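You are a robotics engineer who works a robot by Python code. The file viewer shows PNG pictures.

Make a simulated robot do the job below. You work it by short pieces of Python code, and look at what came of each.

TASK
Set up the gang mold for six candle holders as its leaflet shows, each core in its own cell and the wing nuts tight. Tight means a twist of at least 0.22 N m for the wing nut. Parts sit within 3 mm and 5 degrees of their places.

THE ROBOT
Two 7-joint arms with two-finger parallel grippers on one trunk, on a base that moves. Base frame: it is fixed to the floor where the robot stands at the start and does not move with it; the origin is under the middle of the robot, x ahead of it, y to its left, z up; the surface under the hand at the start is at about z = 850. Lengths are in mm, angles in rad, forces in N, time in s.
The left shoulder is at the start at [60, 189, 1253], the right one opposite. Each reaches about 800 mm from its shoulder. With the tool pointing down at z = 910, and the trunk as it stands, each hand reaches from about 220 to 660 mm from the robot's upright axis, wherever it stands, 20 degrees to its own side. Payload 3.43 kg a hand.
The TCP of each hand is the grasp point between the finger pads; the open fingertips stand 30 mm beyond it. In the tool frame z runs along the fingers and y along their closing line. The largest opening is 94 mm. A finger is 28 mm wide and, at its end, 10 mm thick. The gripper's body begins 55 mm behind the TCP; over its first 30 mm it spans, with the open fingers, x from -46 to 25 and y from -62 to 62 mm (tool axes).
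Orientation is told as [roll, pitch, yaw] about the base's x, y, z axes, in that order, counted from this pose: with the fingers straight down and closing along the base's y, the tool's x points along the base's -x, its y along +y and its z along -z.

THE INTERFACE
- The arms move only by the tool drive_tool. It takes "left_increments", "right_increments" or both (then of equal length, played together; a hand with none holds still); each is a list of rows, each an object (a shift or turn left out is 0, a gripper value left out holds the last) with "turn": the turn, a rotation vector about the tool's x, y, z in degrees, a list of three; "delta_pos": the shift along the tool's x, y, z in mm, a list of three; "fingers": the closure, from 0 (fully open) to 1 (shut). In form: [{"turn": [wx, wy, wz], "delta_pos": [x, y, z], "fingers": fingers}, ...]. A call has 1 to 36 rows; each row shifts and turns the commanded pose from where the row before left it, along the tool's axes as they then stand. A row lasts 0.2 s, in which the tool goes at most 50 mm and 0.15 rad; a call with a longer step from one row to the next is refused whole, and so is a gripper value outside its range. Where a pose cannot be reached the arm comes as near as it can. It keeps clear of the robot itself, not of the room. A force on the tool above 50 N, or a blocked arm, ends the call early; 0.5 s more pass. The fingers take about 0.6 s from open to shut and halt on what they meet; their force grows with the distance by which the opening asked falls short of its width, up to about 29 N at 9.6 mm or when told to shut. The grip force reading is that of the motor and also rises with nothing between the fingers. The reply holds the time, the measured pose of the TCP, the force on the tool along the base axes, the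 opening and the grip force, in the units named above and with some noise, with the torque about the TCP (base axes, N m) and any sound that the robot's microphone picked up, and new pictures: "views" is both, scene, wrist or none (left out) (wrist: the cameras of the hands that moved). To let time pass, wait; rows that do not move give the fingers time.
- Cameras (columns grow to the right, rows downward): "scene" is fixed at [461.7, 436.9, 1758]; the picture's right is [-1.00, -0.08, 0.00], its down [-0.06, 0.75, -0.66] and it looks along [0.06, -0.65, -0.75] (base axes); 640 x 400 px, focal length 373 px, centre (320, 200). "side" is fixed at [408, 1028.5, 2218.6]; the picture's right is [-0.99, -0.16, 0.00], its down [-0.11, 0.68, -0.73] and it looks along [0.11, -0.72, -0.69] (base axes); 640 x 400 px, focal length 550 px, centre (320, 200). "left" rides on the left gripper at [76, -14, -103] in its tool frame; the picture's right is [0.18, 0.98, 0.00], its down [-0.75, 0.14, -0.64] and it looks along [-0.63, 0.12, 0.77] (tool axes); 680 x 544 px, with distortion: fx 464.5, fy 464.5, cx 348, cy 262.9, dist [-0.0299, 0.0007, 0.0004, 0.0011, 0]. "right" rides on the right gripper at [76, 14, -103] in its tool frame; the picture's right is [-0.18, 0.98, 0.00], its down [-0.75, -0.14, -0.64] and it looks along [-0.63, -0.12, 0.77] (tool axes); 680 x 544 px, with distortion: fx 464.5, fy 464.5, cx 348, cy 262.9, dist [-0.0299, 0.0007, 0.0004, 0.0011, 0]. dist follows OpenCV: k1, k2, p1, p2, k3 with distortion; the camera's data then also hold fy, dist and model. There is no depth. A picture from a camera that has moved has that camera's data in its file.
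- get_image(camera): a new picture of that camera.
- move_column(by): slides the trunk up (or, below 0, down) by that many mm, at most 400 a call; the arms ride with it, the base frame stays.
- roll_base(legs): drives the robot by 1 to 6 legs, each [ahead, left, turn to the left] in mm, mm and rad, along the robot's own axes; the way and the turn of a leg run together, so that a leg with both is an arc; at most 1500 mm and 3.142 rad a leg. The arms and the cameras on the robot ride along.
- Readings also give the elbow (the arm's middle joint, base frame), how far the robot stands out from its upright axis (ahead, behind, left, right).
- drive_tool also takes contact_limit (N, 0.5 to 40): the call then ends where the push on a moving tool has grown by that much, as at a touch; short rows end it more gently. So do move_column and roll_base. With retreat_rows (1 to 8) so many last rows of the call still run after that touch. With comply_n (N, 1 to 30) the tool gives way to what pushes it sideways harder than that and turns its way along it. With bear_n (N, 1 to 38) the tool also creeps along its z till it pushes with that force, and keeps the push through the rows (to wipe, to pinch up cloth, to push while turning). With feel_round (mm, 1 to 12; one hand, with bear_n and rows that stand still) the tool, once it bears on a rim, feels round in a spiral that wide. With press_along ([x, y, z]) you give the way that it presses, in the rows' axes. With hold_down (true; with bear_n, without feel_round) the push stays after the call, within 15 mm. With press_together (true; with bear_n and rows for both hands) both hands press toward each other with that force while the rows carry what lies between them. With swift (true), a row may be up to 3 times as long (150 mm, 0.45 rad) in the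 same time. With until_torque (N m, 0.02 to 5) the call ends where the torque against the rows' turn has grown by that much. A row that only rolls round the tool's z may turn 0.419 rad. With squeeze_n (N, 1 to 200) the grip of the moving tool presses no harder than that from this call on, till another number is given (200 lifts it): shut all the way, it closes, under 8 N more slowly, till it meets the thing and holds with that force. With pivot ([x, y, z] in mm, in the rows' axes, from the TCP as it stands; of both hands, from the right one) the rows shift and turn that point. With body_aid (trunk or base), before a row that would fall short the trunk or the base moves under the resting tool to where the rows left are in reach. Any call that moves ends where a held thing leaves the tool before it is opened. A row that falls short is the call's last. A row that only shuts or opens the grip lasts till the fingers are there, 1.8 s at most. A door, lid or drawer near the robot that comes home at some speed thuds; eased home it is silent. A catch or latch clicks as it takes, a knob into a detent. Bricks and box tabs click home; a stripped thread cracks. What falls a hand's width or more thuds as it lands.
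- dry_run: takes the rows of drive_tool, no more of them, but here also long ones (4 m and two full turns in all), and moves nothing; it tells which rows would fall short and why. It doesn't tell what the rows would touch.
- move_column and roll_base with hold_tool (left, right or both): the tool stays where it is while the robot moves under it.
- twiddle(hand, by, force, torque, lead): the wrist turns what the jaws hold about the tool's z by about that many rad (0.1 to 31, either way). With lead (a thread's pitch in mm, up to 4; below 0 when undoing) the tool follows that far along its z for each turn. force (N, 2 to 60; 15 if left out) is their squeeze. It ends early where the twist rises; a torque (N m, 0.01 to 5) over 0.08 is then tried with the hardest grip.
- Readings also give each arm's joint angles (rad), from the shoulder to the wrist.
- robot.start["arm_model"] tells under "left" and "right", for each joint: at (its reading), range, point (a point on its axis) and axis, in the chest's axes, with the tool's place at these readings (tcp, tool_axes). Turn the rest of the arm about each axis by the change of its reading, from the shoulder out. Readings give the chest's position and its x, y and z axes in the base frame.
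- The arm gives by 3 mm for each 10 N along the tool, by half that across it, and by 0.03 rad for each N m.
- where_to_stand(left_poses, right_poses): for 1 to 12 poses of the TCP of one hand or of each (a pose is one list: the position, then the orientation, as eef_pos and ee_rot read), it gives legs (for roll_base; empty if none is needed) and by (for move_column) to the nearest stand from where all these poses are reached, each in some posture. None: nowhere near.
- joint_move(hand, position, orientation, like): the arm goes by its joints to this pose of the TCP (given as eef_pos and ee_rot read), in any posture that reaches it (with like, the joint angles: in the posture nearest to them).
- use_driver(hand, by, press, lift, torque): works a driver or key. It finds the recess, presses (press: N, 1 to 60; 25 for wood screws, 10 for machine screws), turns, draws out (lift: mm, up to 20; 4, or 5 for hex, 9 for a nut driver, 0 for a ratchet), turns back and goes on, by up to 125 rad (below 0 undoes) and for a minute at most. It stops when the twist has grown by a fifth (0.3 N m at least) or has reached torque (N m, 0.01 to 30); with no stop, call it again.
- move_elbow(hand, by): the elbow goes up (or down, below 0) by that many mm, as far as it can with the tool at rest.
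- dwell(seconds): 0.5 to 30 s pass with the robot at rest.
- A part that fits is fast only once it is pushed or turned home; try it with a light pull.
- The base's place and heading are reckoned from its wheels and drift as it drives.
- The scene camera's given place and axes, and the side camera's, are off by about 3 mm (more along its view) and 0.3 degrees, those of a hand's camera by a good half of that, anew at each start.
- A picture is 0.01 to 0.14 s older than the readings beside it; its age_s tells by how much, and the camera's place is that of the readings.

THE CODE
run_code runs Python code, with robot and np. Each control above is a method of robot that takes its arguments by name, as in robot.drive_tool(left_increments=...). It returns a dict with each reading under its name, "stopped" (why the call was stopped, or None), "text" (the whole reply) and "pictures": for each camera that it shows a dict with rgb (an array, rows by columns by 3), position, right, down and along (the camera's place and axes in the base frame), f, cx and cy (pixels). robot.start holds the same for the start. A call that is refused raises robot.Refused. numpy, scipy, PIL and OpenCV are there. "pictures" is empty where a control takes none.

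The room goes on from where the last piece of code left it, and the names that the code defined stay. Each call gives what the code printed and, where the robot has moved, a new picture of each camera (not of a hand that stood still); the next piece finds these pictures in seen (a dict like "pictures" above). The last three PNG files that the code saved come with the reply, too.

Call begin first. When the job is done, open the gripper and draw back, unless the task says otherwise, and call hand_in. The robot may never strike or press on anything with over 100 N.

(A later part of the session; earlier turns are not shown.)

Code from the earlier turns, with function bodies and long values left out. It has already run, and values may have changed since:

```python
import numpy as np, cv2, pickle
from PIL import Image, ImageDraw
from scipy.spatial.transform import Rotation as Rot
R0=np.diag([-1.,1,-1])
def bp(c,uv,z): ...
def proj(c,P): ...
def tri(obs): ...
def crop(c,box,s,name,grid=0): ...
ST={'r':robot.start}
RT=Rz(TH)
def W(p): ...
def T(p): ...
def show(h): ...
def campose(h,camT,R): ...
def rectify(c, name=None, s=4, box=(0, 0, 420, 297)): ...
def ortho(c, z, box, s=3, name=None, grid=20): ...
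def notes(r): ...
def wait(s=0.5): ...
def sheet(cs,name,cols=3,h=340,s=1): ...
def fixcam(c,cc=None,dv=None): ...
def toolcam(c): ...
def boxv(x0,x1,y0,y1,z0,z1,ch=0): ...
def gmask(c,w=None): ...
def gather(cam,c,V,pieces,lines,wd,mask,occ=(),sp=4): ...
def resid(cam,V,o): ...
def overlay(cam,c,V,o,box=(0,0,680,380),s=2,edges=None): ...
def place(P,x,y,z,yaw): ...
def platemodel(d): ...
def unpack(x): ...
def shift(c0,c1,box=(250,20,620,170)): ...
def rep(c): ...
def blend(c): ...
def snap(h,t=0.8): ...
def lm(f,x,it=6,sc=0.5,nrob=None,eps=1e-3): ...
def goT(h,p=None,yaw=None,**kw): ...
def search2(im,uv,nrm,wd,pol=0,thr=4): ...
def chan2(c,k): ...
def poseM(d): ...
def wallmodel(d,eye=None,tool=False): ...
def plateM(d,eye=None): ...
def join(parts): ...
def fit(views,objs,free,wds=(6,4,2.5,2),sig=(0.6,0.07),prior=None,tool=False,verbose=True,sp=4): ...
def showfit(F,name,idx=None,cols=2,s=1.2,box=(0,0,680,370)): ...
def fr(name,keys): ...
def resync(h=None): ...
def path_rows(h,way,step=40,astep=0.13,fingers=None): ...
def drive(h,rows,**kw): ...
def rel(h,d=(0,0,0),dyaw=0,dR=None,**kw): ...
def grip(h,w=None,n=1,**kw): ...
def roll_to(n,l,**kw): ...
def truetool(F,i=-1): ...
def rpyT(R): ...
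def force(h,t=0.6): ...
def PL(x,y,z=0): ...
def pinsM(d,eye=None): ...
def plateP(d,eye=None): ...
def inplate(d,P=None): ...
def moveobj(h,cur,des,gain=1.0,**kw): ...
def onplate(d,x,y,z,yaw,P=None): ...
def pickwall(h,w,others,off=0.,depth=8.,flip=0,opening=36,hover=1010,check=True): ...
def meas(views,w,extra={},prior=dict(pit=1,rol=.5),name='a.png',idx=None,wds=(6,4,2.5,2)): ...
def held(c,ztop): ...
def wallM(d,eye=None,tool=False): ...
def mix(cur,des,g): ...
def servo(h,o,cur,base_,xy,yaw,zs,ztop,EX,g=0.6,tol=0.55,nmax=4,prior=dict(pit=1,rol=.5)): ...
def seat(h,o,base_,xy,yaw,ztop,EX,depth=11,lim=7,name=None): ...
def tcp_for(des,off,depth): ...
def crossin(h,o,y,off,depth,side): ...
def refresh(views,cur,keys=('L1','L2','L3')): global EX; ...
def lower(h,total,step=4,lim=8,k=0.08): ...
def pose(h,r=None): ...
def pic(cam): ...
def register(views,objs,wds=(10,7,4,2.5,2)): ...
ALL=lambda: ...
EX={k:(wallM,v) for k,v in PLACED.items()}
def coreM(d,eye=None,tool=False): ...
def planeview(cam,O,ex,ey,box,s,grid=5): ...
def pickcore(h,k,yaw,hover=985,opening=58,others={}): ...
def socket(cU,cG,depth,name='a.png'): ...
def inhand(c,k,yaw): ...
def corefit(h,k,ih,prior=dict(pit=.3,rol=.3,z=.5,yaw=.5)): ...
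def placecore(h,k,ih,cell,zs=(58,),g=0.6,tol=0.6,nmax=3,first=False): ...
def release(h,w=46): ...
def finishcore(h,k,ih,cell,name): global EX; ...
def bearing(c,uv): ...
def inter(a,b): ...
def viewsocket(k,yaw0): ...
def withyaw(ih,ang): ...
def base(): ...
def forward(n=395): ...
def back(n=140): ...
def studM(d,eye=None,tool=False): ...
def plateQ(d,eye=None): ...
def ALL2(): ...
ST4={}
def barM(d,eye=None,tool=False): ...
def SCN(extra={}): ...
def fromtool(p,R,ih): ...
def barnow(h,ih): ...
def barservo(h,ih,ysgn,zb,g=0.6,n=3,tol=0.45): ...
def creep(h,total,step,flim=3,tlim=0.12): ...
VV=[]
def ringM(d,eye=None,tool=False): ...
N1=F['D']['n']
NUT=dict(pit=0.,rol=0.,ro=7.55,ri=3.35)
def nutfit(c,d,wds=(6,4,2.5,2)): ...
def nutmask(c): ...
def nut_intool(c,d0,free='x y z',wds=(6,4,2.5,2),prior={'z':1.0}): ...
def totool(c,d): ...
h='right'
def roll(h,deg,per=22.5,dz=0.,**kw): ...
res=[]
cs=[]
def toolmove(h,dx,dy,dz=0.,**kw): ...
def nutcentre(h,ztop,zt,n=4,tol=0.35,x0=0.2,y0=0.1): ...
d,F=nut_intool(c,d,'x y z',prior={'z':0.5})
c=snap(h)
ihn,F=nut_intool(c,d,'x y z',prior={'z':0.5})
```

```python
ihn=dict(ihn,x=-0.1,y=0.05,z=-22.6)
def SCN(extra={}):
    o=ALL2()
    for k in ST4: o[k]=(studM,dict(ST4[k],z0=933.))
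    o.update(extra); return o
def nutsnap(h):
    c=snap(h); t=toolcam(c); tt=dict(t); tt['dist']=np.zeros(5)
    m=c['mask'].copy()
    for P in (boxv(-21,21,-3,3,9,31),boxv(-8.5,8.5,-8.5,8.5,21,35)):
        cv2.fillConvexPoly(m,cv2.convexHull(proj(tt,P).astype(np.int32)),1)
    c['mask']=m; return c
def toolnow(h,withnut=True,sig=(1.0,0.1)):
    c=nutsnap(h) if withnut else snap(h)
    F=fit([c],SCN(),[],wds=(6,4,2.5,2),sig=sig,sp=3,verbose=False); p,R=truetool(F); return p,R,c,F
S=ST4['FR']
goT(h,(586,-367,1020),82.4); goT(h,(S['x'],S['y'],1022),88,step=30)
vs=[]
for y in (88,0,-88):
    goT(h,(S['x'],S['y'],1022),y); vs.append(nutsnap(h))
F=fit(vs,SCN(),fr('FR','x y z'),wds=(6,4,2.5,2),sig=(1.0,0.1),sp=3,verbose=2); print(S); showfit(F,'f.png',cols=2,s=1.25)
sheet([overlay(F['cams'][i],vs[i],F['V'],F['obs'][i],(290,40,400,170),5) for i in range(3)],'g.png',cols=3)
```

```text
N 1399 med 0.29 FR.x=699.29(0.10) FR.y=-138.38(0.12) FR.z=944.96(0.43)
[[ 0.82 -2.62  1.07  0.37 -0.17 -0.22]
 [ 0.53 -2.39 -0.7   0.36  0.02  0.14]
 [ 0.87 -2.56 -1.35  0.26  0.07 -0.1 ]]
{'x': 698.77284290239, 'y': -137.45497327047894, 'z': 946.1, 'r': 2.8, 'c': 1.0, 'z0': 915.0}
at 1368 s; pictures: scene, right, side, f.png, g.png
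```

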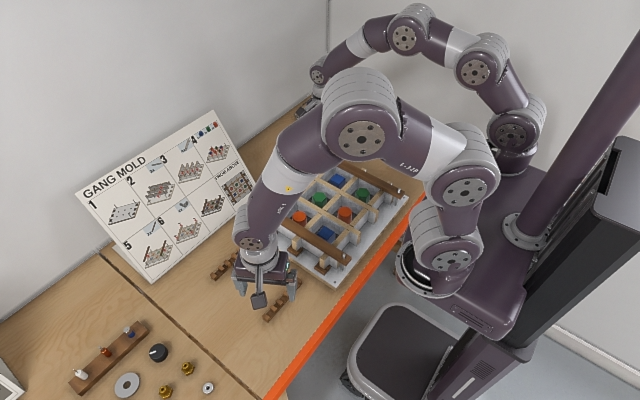

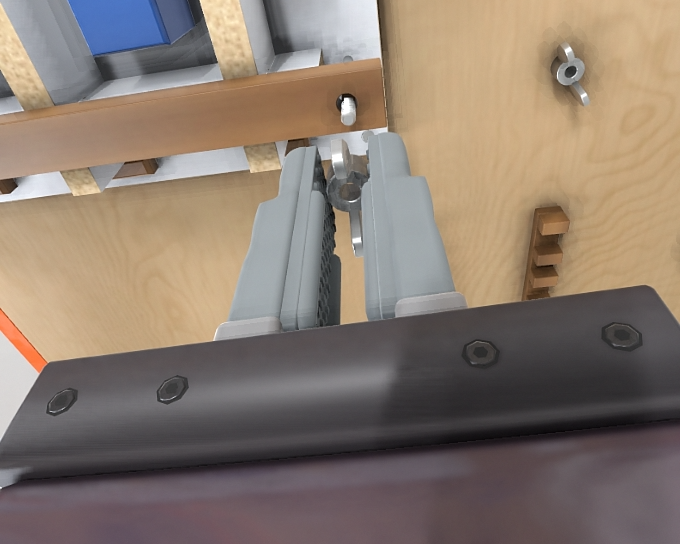

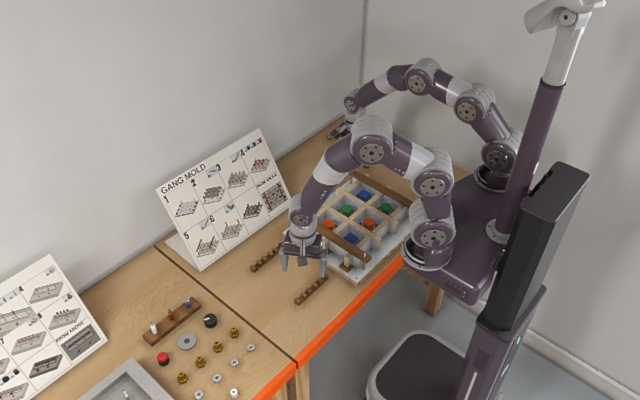

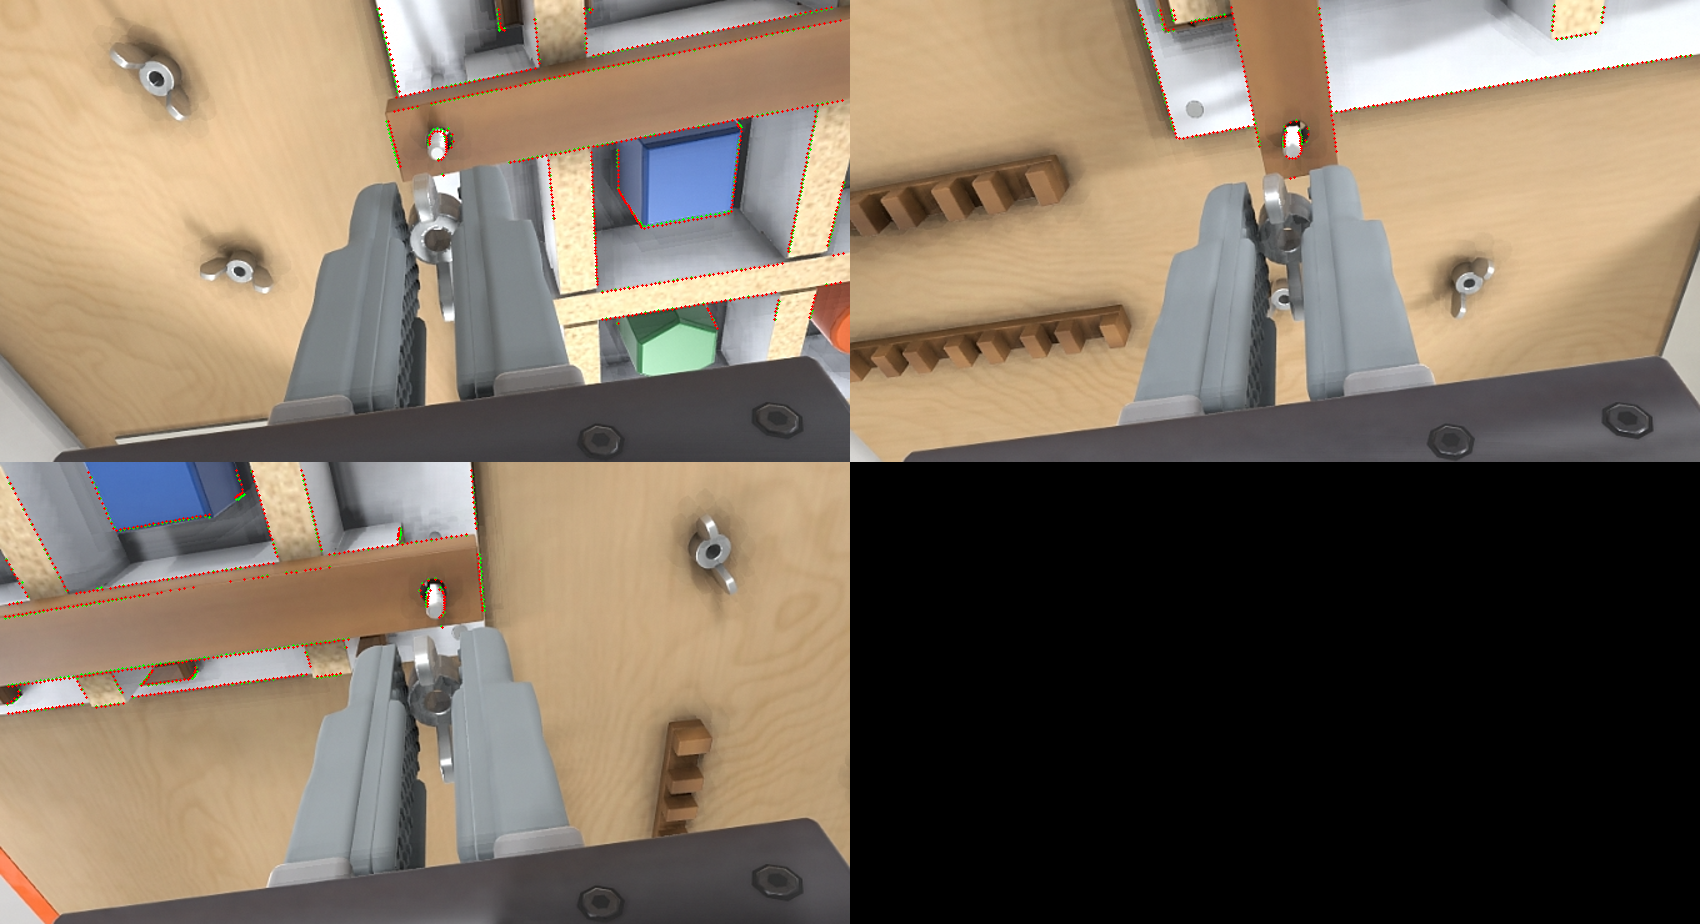

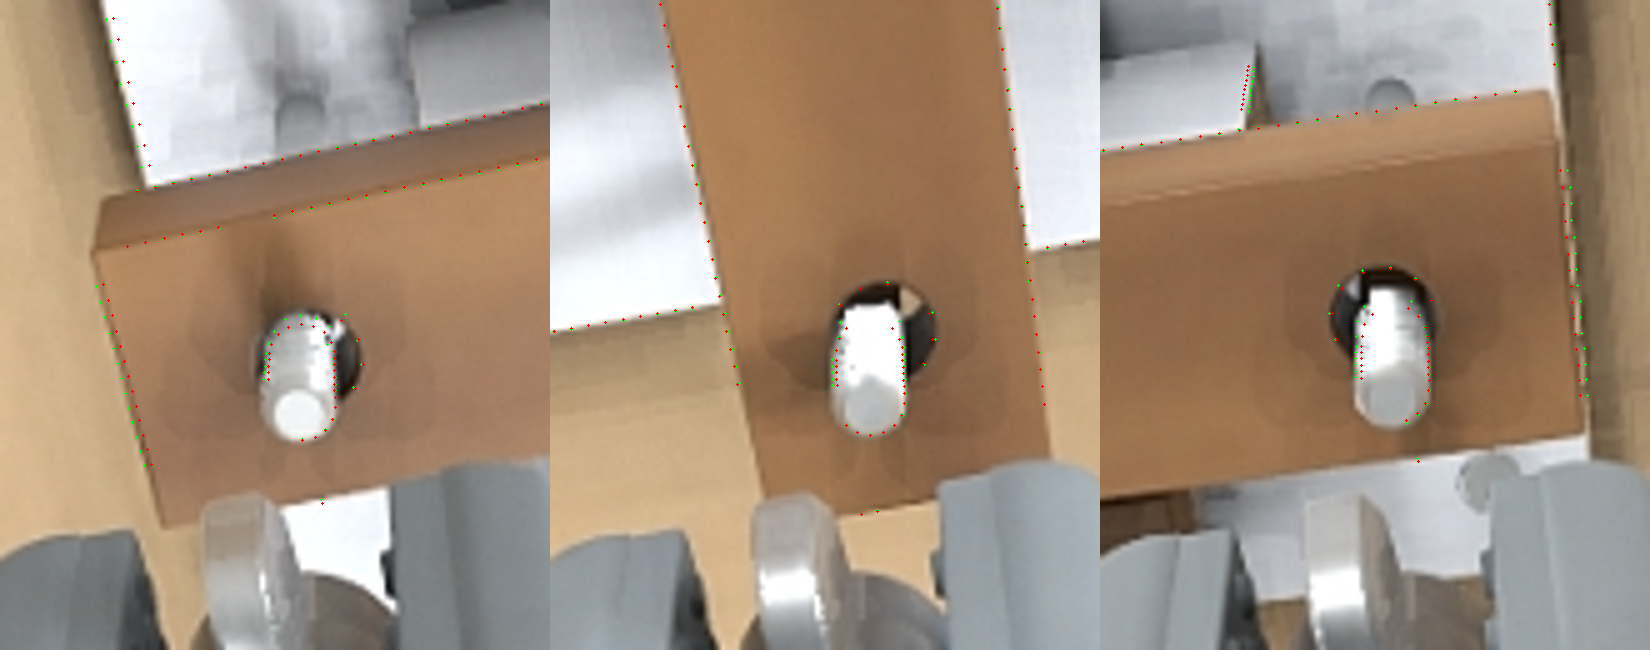

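```python
F=fit(vs+VV,SCN(),fr('FR','x y z')+fr('BR','x y z yaw w H hr')+[(('FR','NR'),'r')],wds=(4,2.5,2),sig=(1.5,0.12),sp=3,verbose=2,prior={'w':0.15,'H':0.3})
print(inplate(F['D']['BR']))
pts=[(349.5,122.3),(353.5,120.5),(347.9,118.9)]
p,e=tri([(cm,q) for cm,q in zip(F['cams'][:3],pts)]); print(T(p),e)
for i in range(3):
    pt,R=truetool(F,i); tc=toolcam(vs[i]); s=bp(tc,pts[i],pt[2]-946.0); print(pt,rpyT(R),'stud in tool',s, 'stud T',pt+T(R@s))
```

```text
N 3291 med 0.17 FR.x=699.11(0.09) FR.y=-137.62(0.09) FR.z=945.76(0.32) BR.x=556.65(0.08) BR.y=-133.66(0.07) BR.z=932.04(0.13) BR.yaw=-1.06(0.03) BR.w=25.53(0.05) BR.H=13.78(0.11) BR.hr=4.47(0.10) FR.r=2.96(0.04)
[[ 0.99 -0.77 -0.44  0.22  0.03 -0.08]
 [ 1.1  -1.03 -1.3  -0.06  0.14  0.01]
 [ 0.94 -1.65 -1.59  0.03  0.14 -0.05]
 [ 0.23 -1.78  0.01  0.16 -0.04 -0.03]
 [ 1.03 -1.13 -1.26  0.01  0.14  0.03]
 [ 0.62 -2.03 -0.14  0.07  0.19 -0.12]]
[  -0.07 -143.     64.02    0.05    0.      0.  ]
[ 699.05 -137.58  945.51] [array([ 0.2, -0.1]), array([-0. ,  0.2]), array([-0. , -0.1])]
[ 698.87 -137.31 1021.53] [-0.18  0.02 87.92] stud in tool [ 0.42  0.01 75.53] stud T [ 699.09 -137.76  946.  ]
[ 699.6  -138.89 1021.64] [-0.26  0.02 -0.  ] stud in tool [ 0.81  1.72 75.64] stud T [ 698.76 -137.51  945.99]
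[ 699.45 -139.28 1021.41] [  0.02  -0.08 -87.97] stud in tool [ 1.98 -0.34 75.41] stud T [ 699.08 -137.43  946.  ]
at 1368 s; pictures: none, as the robot has not moved
```

```python
EX['BR']=(barM,F['D']['BR']); ST4['FR'].update(x=699.05,y=-137.55,z=945.7,r=2.95); S=ST4['FR']
for k in ST4: ST4[k].update(r=2.95,z=945.7)
def nuterr(h,S,ihn,withnut=True):
    p,R,c,F=toolnow(h,withnut); q=p+T(R@R0@np.array([ihn['x'],ihn['y'],ihn['z']-10.5]))
    return q-np.array([S['x'],S['y'],S['z']]),p,R,c,F
def nutservo(h,S,ihn,gap,n=4,tol=0.35,g=0.6):
    for i in range(n+1):
        e,p,R,c,F=nuterr(h,S,ihn); print('nut err',e,rpyT(R),round(F['med'],2),F['N'])
        if i==n or (np.abs(e[:2]).max()<tol and abs(e[2]-gap)<1.5): break
        gg=g if abs(e[2]-gap)<3 else 0.85
        rel(h,(-gg*e[0],-gg*e[1],gap-e[2] if abs(e[2]-gap)>1 else 0),step=7)
    return e,c,F
goT(h,(S['x'],S['y'],1010),88)
e,c,F=nutservo(h,S,ihn,10,n=1)
e,c,F=nutservo(h,S,ihn,2.5)
showfit(F,'f.png',cols=1,s=1.5)
```

```text
nut err [ 0.94 -1.19 30.31] [-0.09 -0.07 87.78] 0.16 552
nut err [-0.66  0.16  9.49] [-0.05 -0.04 87.79] 0.17 479
nut err [-0.64  0.16  9.48] [-0.05 -0.04 87.79] 0.18 478
nut err [-0.41 -0.11  3.3 ] [ 0.   -0.1  87.79] 0.22 433
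nut err [-0.41 -0.1   3.26] [ 0.01 -0.1  87.79] 0.23 433
nut err [-0.41 -0.12  3.3 ] [ 0.01 -0.09 87.79] 0.23 433
nut err [-0.16 -0.05  3.39] [-0.   -0.1  87.79] 0.23 432
at 1382 s; pictures: scene, right, side, f.png
```

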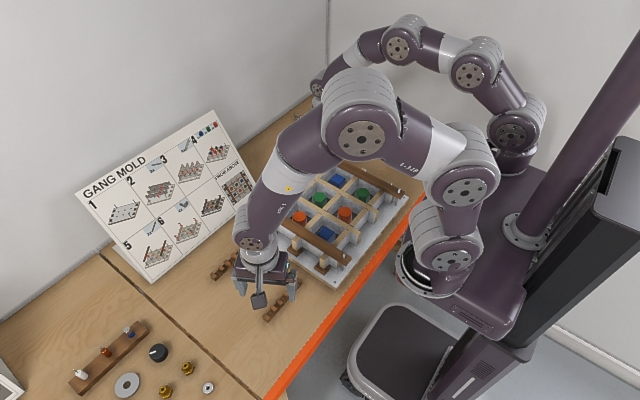

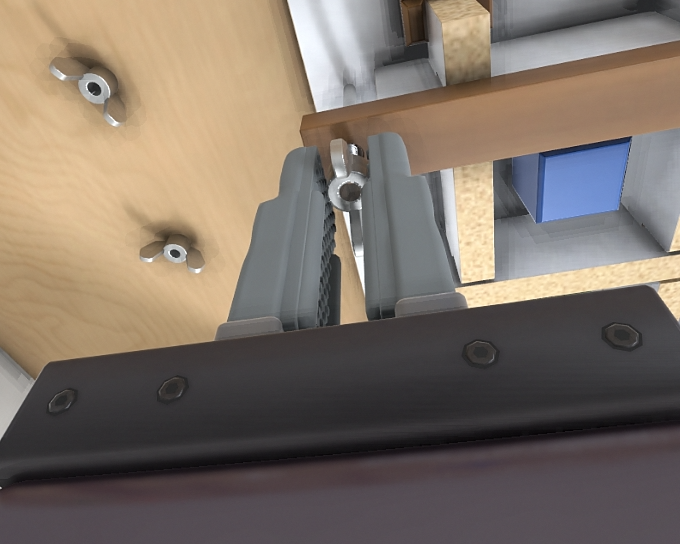

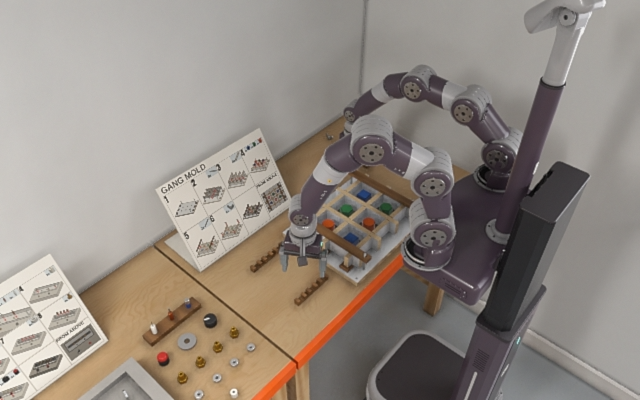

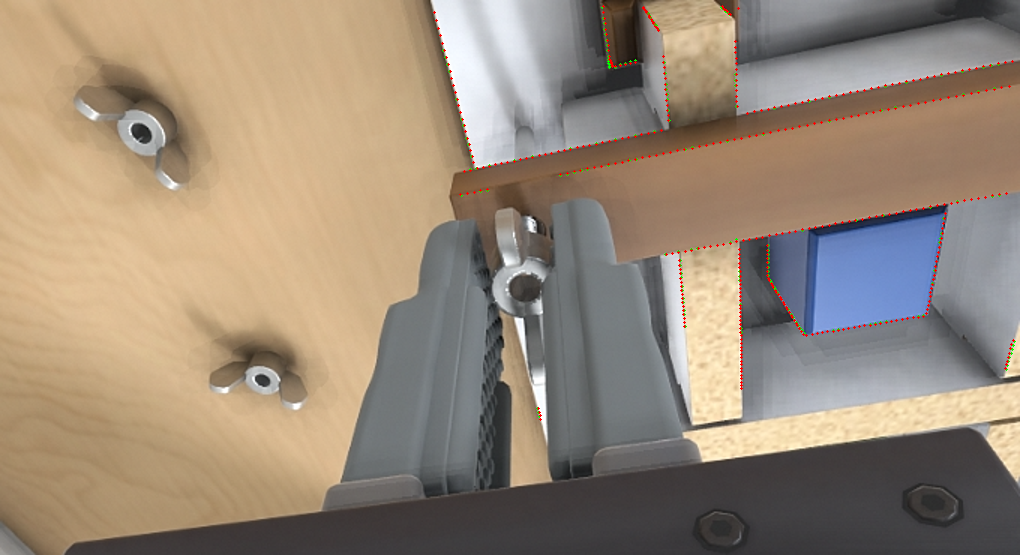

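```python
def ft(h,n=2,t=0.5):
    a=[force(h,t) for _ in range(n)]; return np.mean([x[0] for x in a],0),np.mean([x[1] for x in a],0)
F0,t0=ft(h,4); print(F0,t0); print(ST['r']['right_mean force'],ST['r']['right_wrist_force'])
for i in range(9):
    rel(h,(0,0,-1.0)); Fq,tq=ft(h); e,p,R,c,F=nuterr(h,S,ihn); print(i,e,Fq-F0,tq-t0,ST['r']['right_width'])
    if (Fq-F0)[2]>2.5 or np.abs(Fq-F0)[:2].max()>5: break
crop(c,(260,80,440,280),5,'f.png')
```

```text
[-0.34 -0.06  0.  ] [ 0.01 -0.01 -0.01]
[0.16, 0.02, -0.38] [-0.6, -0.1, 0.1]
0 [ 0.09 -0.02  2.42] [-0.1   0.02 -0.1 ] [-0.01  0.01  0.01] 14.4
1 [0.44 0.1  0.91] [-0.24 -0.52  0.05] [ 0.    0.05 -0.  ] 14.4
2 [0.77 0.17 0.44] [-0.18 -0.14 -0.7 ] [-0.03  0.04  0.  ] 14.4
3 [ 1.    0.23 -0.46] [ 0.05  0.35 -0.35] [0.02 0.03 0.01] 14.4
4 [ 0.91  0.46 -1.52] [-0.46  0.22 -0.05] [-0.02  0.02  0.01] 14.4
5 [-0.19  0.77 -2.58] [ 0.6  -0.07 -1.15] [0.01 0.   0.  ] 14.4
6 [ 0.67  0.06 -3.99] [ 0.32 -0.19 -0.15] [-0.02  0.02 -0.01] 14.4
7 [ 0.35  0.95 -5.02] [ 0.45  0.07 -0.45] [-0.01 -0.    0.02] 14.4
8 [ 0.6  -0.02 -5.76] [ 0.9  -0.18  0.4 ] [0.01 0.02 0.03] 14.4
at 1405 s; pictures: scene, right, side, f.png
```

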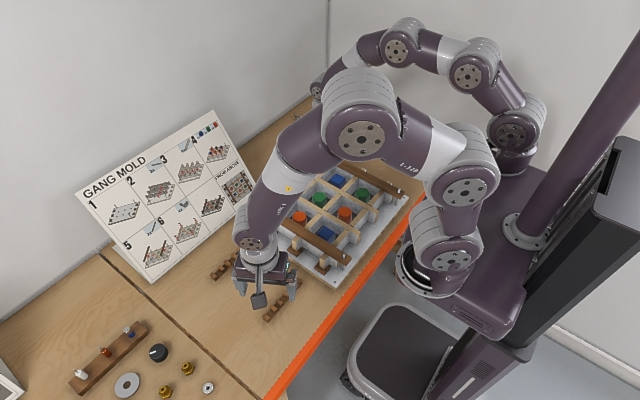

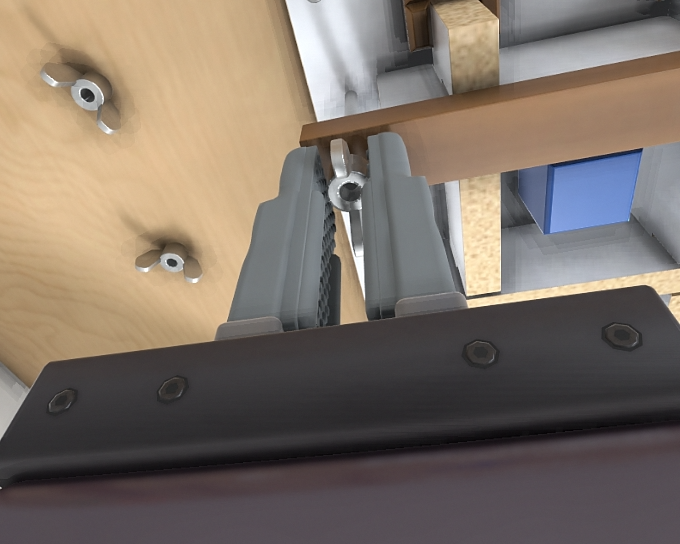

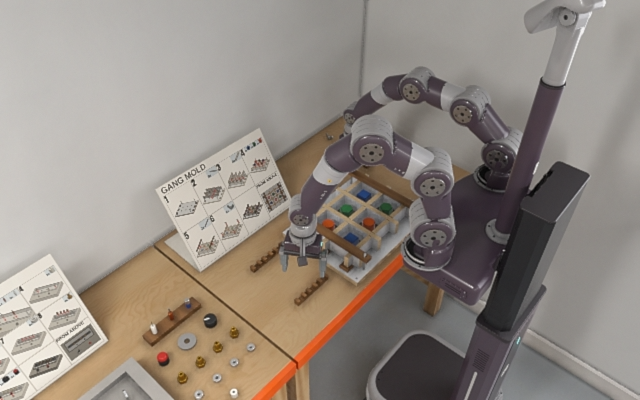

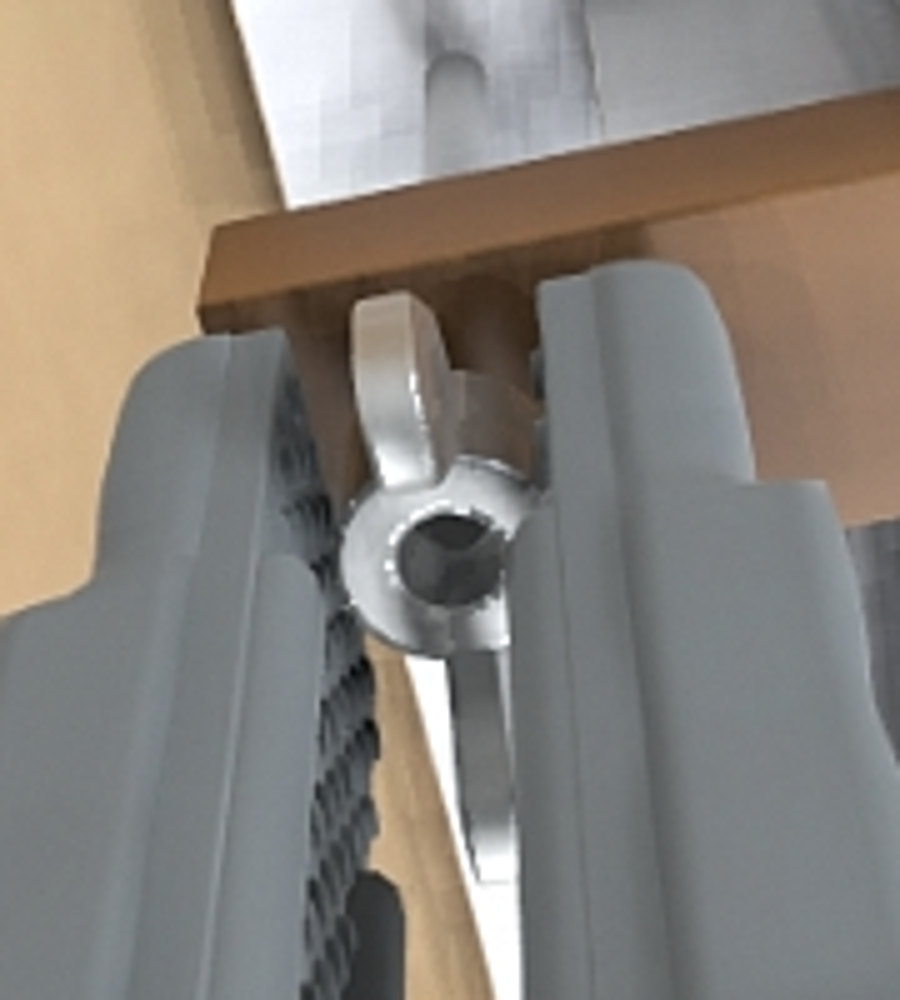

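```python
def ft(h,n=2,t=0.5):
    Fs=[];ts=[]
    for _ in range(n):
        r=wait(t); Fs.append(T(r[h+'_mean force'])); ts.append(T(r[h+'_torque']))
    return np.mean(Fs,0),np.mean(ts,0)
print(ft(h,2))
for i in range(8):
    rel(h,(0,0,-0.8)); Fq,tq=ft(h); e,p,R,c,F=nuterr(h,S,ihn); print(i,e,Fq,tq,ST['r']['right_width'])
    if Fq[2]>2.0 or np.abs(Fq)[:2].max()>5: break
crop(c,(260,80,440,280),5,'f.png')
```

```text
(array([-0.24,  0.25, -0.21]), array([-0.  , -0.02,  0.01]))
0 [ 0.6  -0.02 -5.75] [-0.04  0.36 -0.26] [ 0.01 -0.01  0.03] 14.4
1 [ 0.77  0.1  -6.75] [-0.46 -0.15 -0.39] [-0.04 -0.03  0.01] 14.4
2 [ 0.19 -0.12 -7.58] [ 0.08  0.75 -0.1 ] [ 0.03  0.01 -0.01] 14.4
3 [ 0.43 -0.07 -8.54] [-0.02  0.08 -0.43] [0.01 0.   0.03] 14.3
4 [ 0.56  0.11 -9.51] [-0.56  0.23 -0.29] [0.01 0.01 0.02] 14.3
5 [ 0.56  0.11 -9.5 ] [-0.75  0.23 -0.19] [0.01 0.02 0.  ] 14.3
6 [  0.24   0.26 -10.33] [-1.46  0.21 -0.03] [ 0.01  0.03 -0.03] 14.1
7 [  0.24   0.28 -10.38] [-1.1  -0.12  2.25] [-0.01  0.05 -0.01] 14.1
at 1424 s; pictures: scene, right, side, f.png
```

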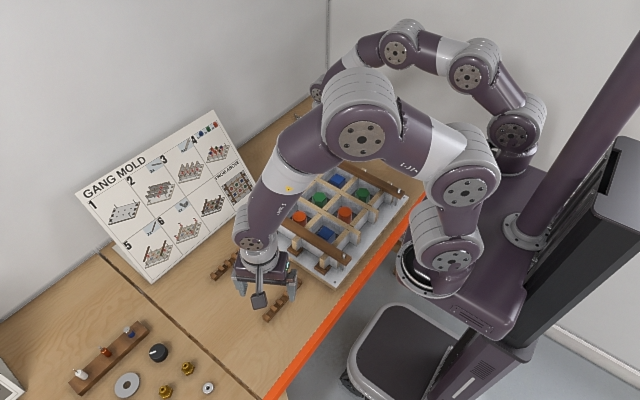

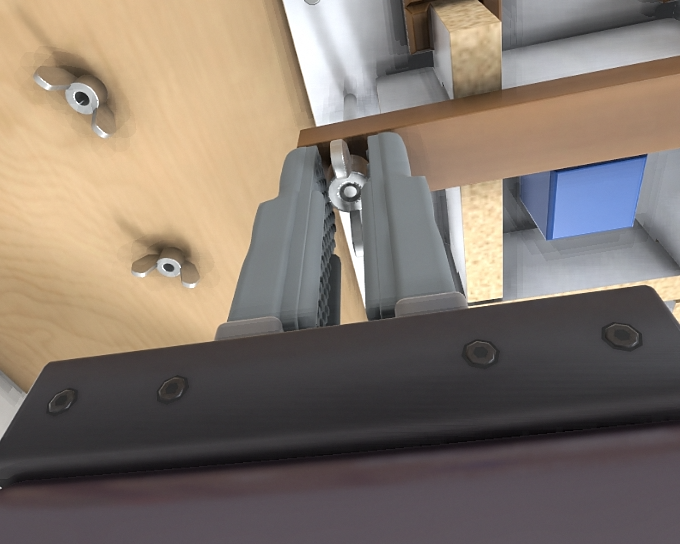

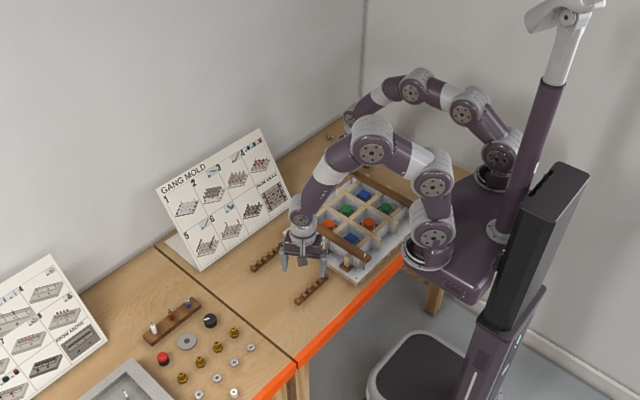

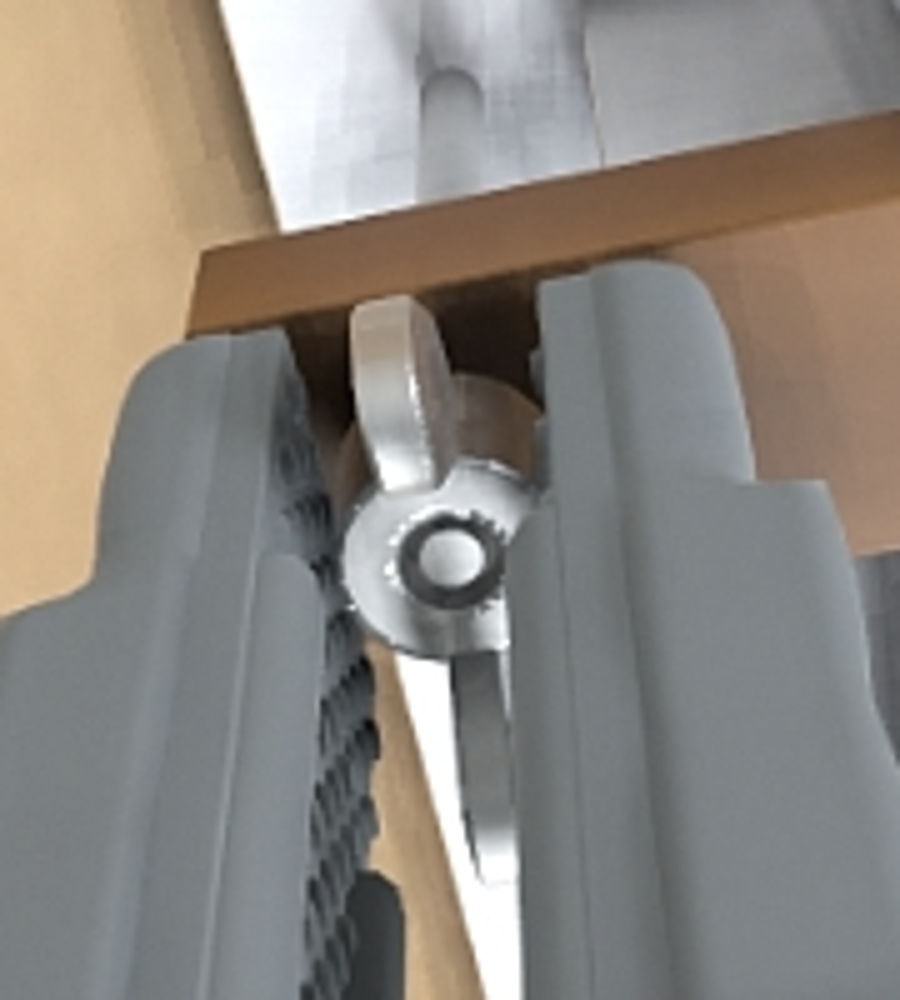

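```python
for i in range(4):
    r=roll(h,45,per=7.6,dz=0.125,until_torque=0.15); Fq,tq=ft(h); e,p,R,c,F=nuterr(h,S,ihn); print(i,e,rpyT(R),Fq,tq,ST['r']['right_width'],round(F['med'],2))
    if r['stopped'] or np.abs(Fq).max()>10: break
crop(c,(260,80,440,280),5,'f.png')
```

```text
0 [  0.62   0.26 -10.53] [-0.16  0.12 42.75] [-0.81 -0.22  2.4 ] [-0.02  0.02  0.01] 14.1 0.16
1 [  0.81  -0.03 -10.94] [-0.17 -0.14 -1.94] [1.37 1.03 2.41] [ 0.04 -0.06 -0.01] 13.4 0.11
2 [  0.53  -0.58 -11.2 ] [ -0.13  -0.2  -47.01] [ 0.23 -0.15  3.04] [-0.02 -0.02  0.03] 13.4 0.09
3 [  0.06  -0.83 -11.58] [ -0.12  -0.28 -91.79] [-0.55 -0.12 -0.3 ] [ 0.   -0.02 -0.03] 13.4 0.21
at 1437 s; pictures: scene, right, side, f.png
```

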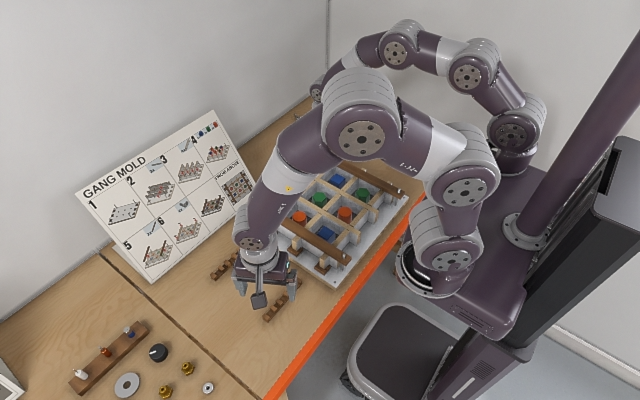

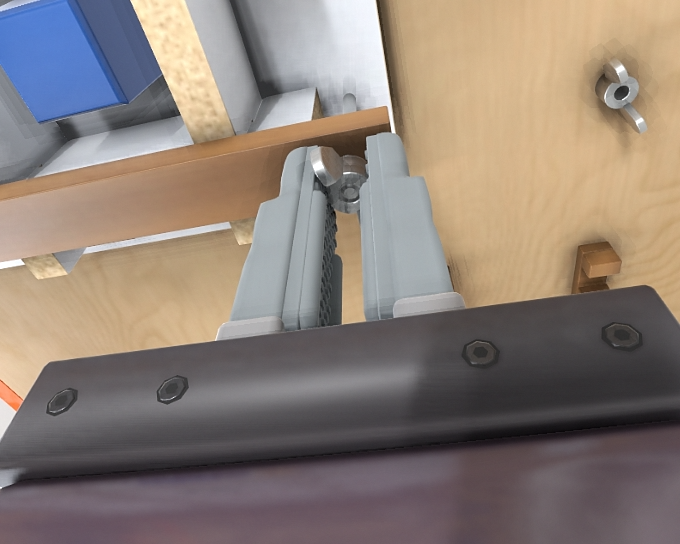

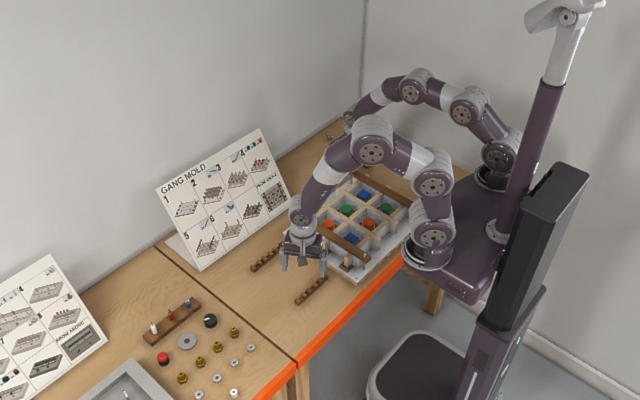

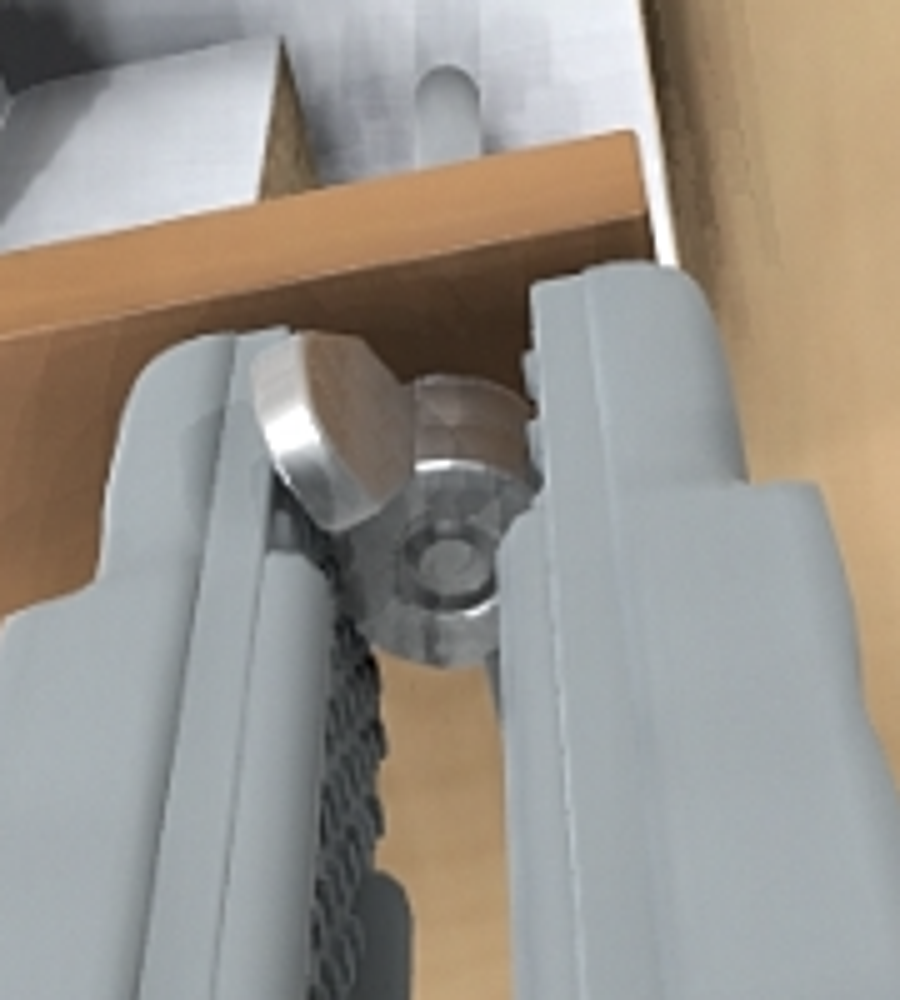

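```python
for dz in (0.8,0.8):
    rel(h,(0,0,dz)); Fq,tq=ft(h); e,p,R,c,F=nuterr(h,S,ihn); print(e,Fq,tq)
    if Fq[2]<-3: break
crop(c,(260,80,440,280),5,'f.png')
```

```text
[  0.06  -0.83 -11.57] [-1.2  -0.31 -0.46] [0.   0.02 0.  ]
[  0.07  -0.83 -11.54] [-1.14 -0.12 -3.05] [-0.01  0.02  0.02]
at 1441 s; pictures: scene, side, f.png
```

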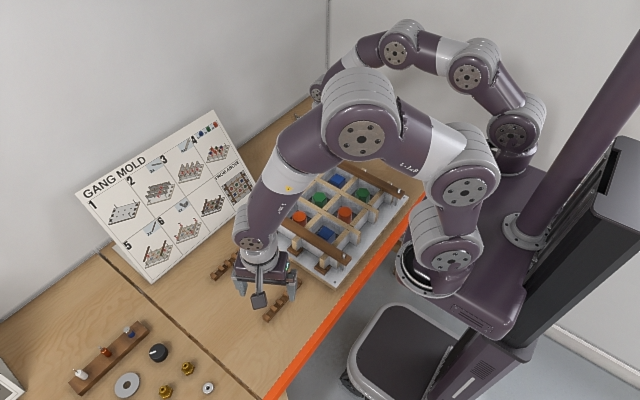

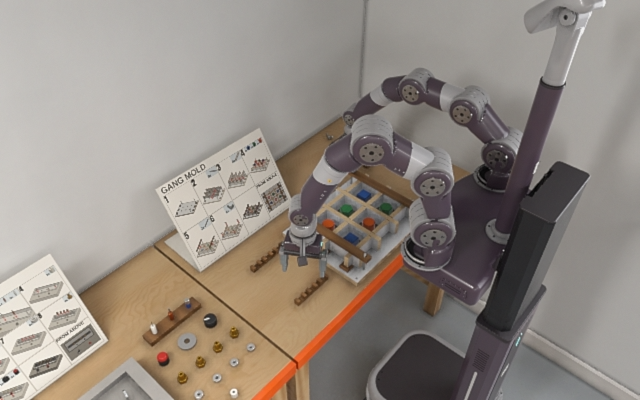

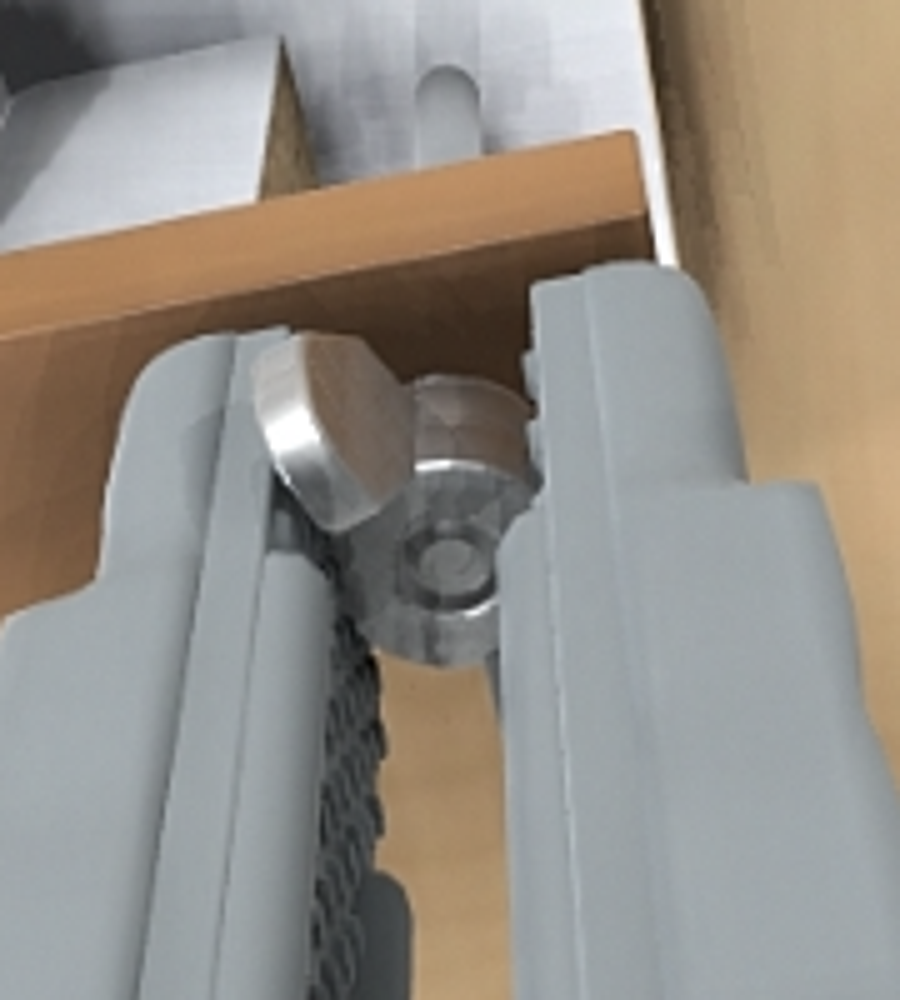

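```python
rel(h,(0,0,-1.0)); grip(h,54); ca=snap(h); roll(h,-190); cb=snap(h)
WP=np.array([(7,2.7),(13.9,5),(19.4,15),(18.3,21),(15.5,22),(11.5,21.7),(9.6,18),(7,10.5)])
def wingpts(d,tool=False):
    M,t=poseM(d)
    if not tool: M=RT@M; t=W(t)
    else: M=R0@M; t=R0@t
    out=[]
    for s in (1,-1):
        for u in (1.65,-1.65): out.append(np.array([(s*r,u,z-10.5) for r,z in WP])@M.T+t)
    a=np.linspace(0,2*np.pi,33)
    for r,z in ((7.55,0),(3.35,0),(7.55,-10.5)): out.append(np.c_[r*np.cos(a),r*np.sin(a),a*0+z]@M.T+t)
    return out
def drawnut(cm,c,d,s=5,hw=75,extra=()):
    u=proj(cm,W([d['x'],d['y'],d['z']])); box=(int(u[0])-hw,int(u[1])-hw,int(u[0])+hw,int(u[1])+hw); I=crop(c,box,s,None); dr=ImageDraw.Draw(I)
    for P in wingpts(d)+list(extra):
        for q in (proj(cm,P)-box[:2]+.5)*s: dr.ellipse([q[0]-1.2,q[1]-1.2,q[0]+1.2,q[1]+1.2],fill=(255,0,0))
    return I
def openmask(c,S):
    cm=fixcam(c); m=c['mask'].copy(); P=W(np.array([S['x'],S['y'],0])+boxv(-21,21,-21,21,932,958))
    cv2.fillConvexPoly(m,cv2.convexHull(proj(cm,P).astype(np.int32)),1); return dict(c,mask=m)
def SCNx(skip):
    o=SCN(); o.pop(skip); return o
F=fit([openmask(ca,S),openmask(cb,S)],SCNx('FR'),[],wds=(6,4,2.5,2),sig=(1.0,0.1),sp=3,verbose=2)
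d=dict(NUT,x=S['x'],y=S['y'],z=945.2,yaw=110.)
sheet([drawnut(cm,c,d) for cm,c in zip(F['cams'],(ca,cb))],'f.png',cols=2); print(truetool(F,0)[0],truetool(F,1)[0])
```

```text
N 702 med 0.23 
[[ 0.65 -0.86 -1.09  0.07  0.16 -0.07]
 [ 0.5  -0.81 -1.36 -0.04  0.19 -0.04]]
[ 699.2  -138.35  967.27] [ 699.46 -137.26  967.09]
at 1446 s; pictures: scene, right, side, f.png
```

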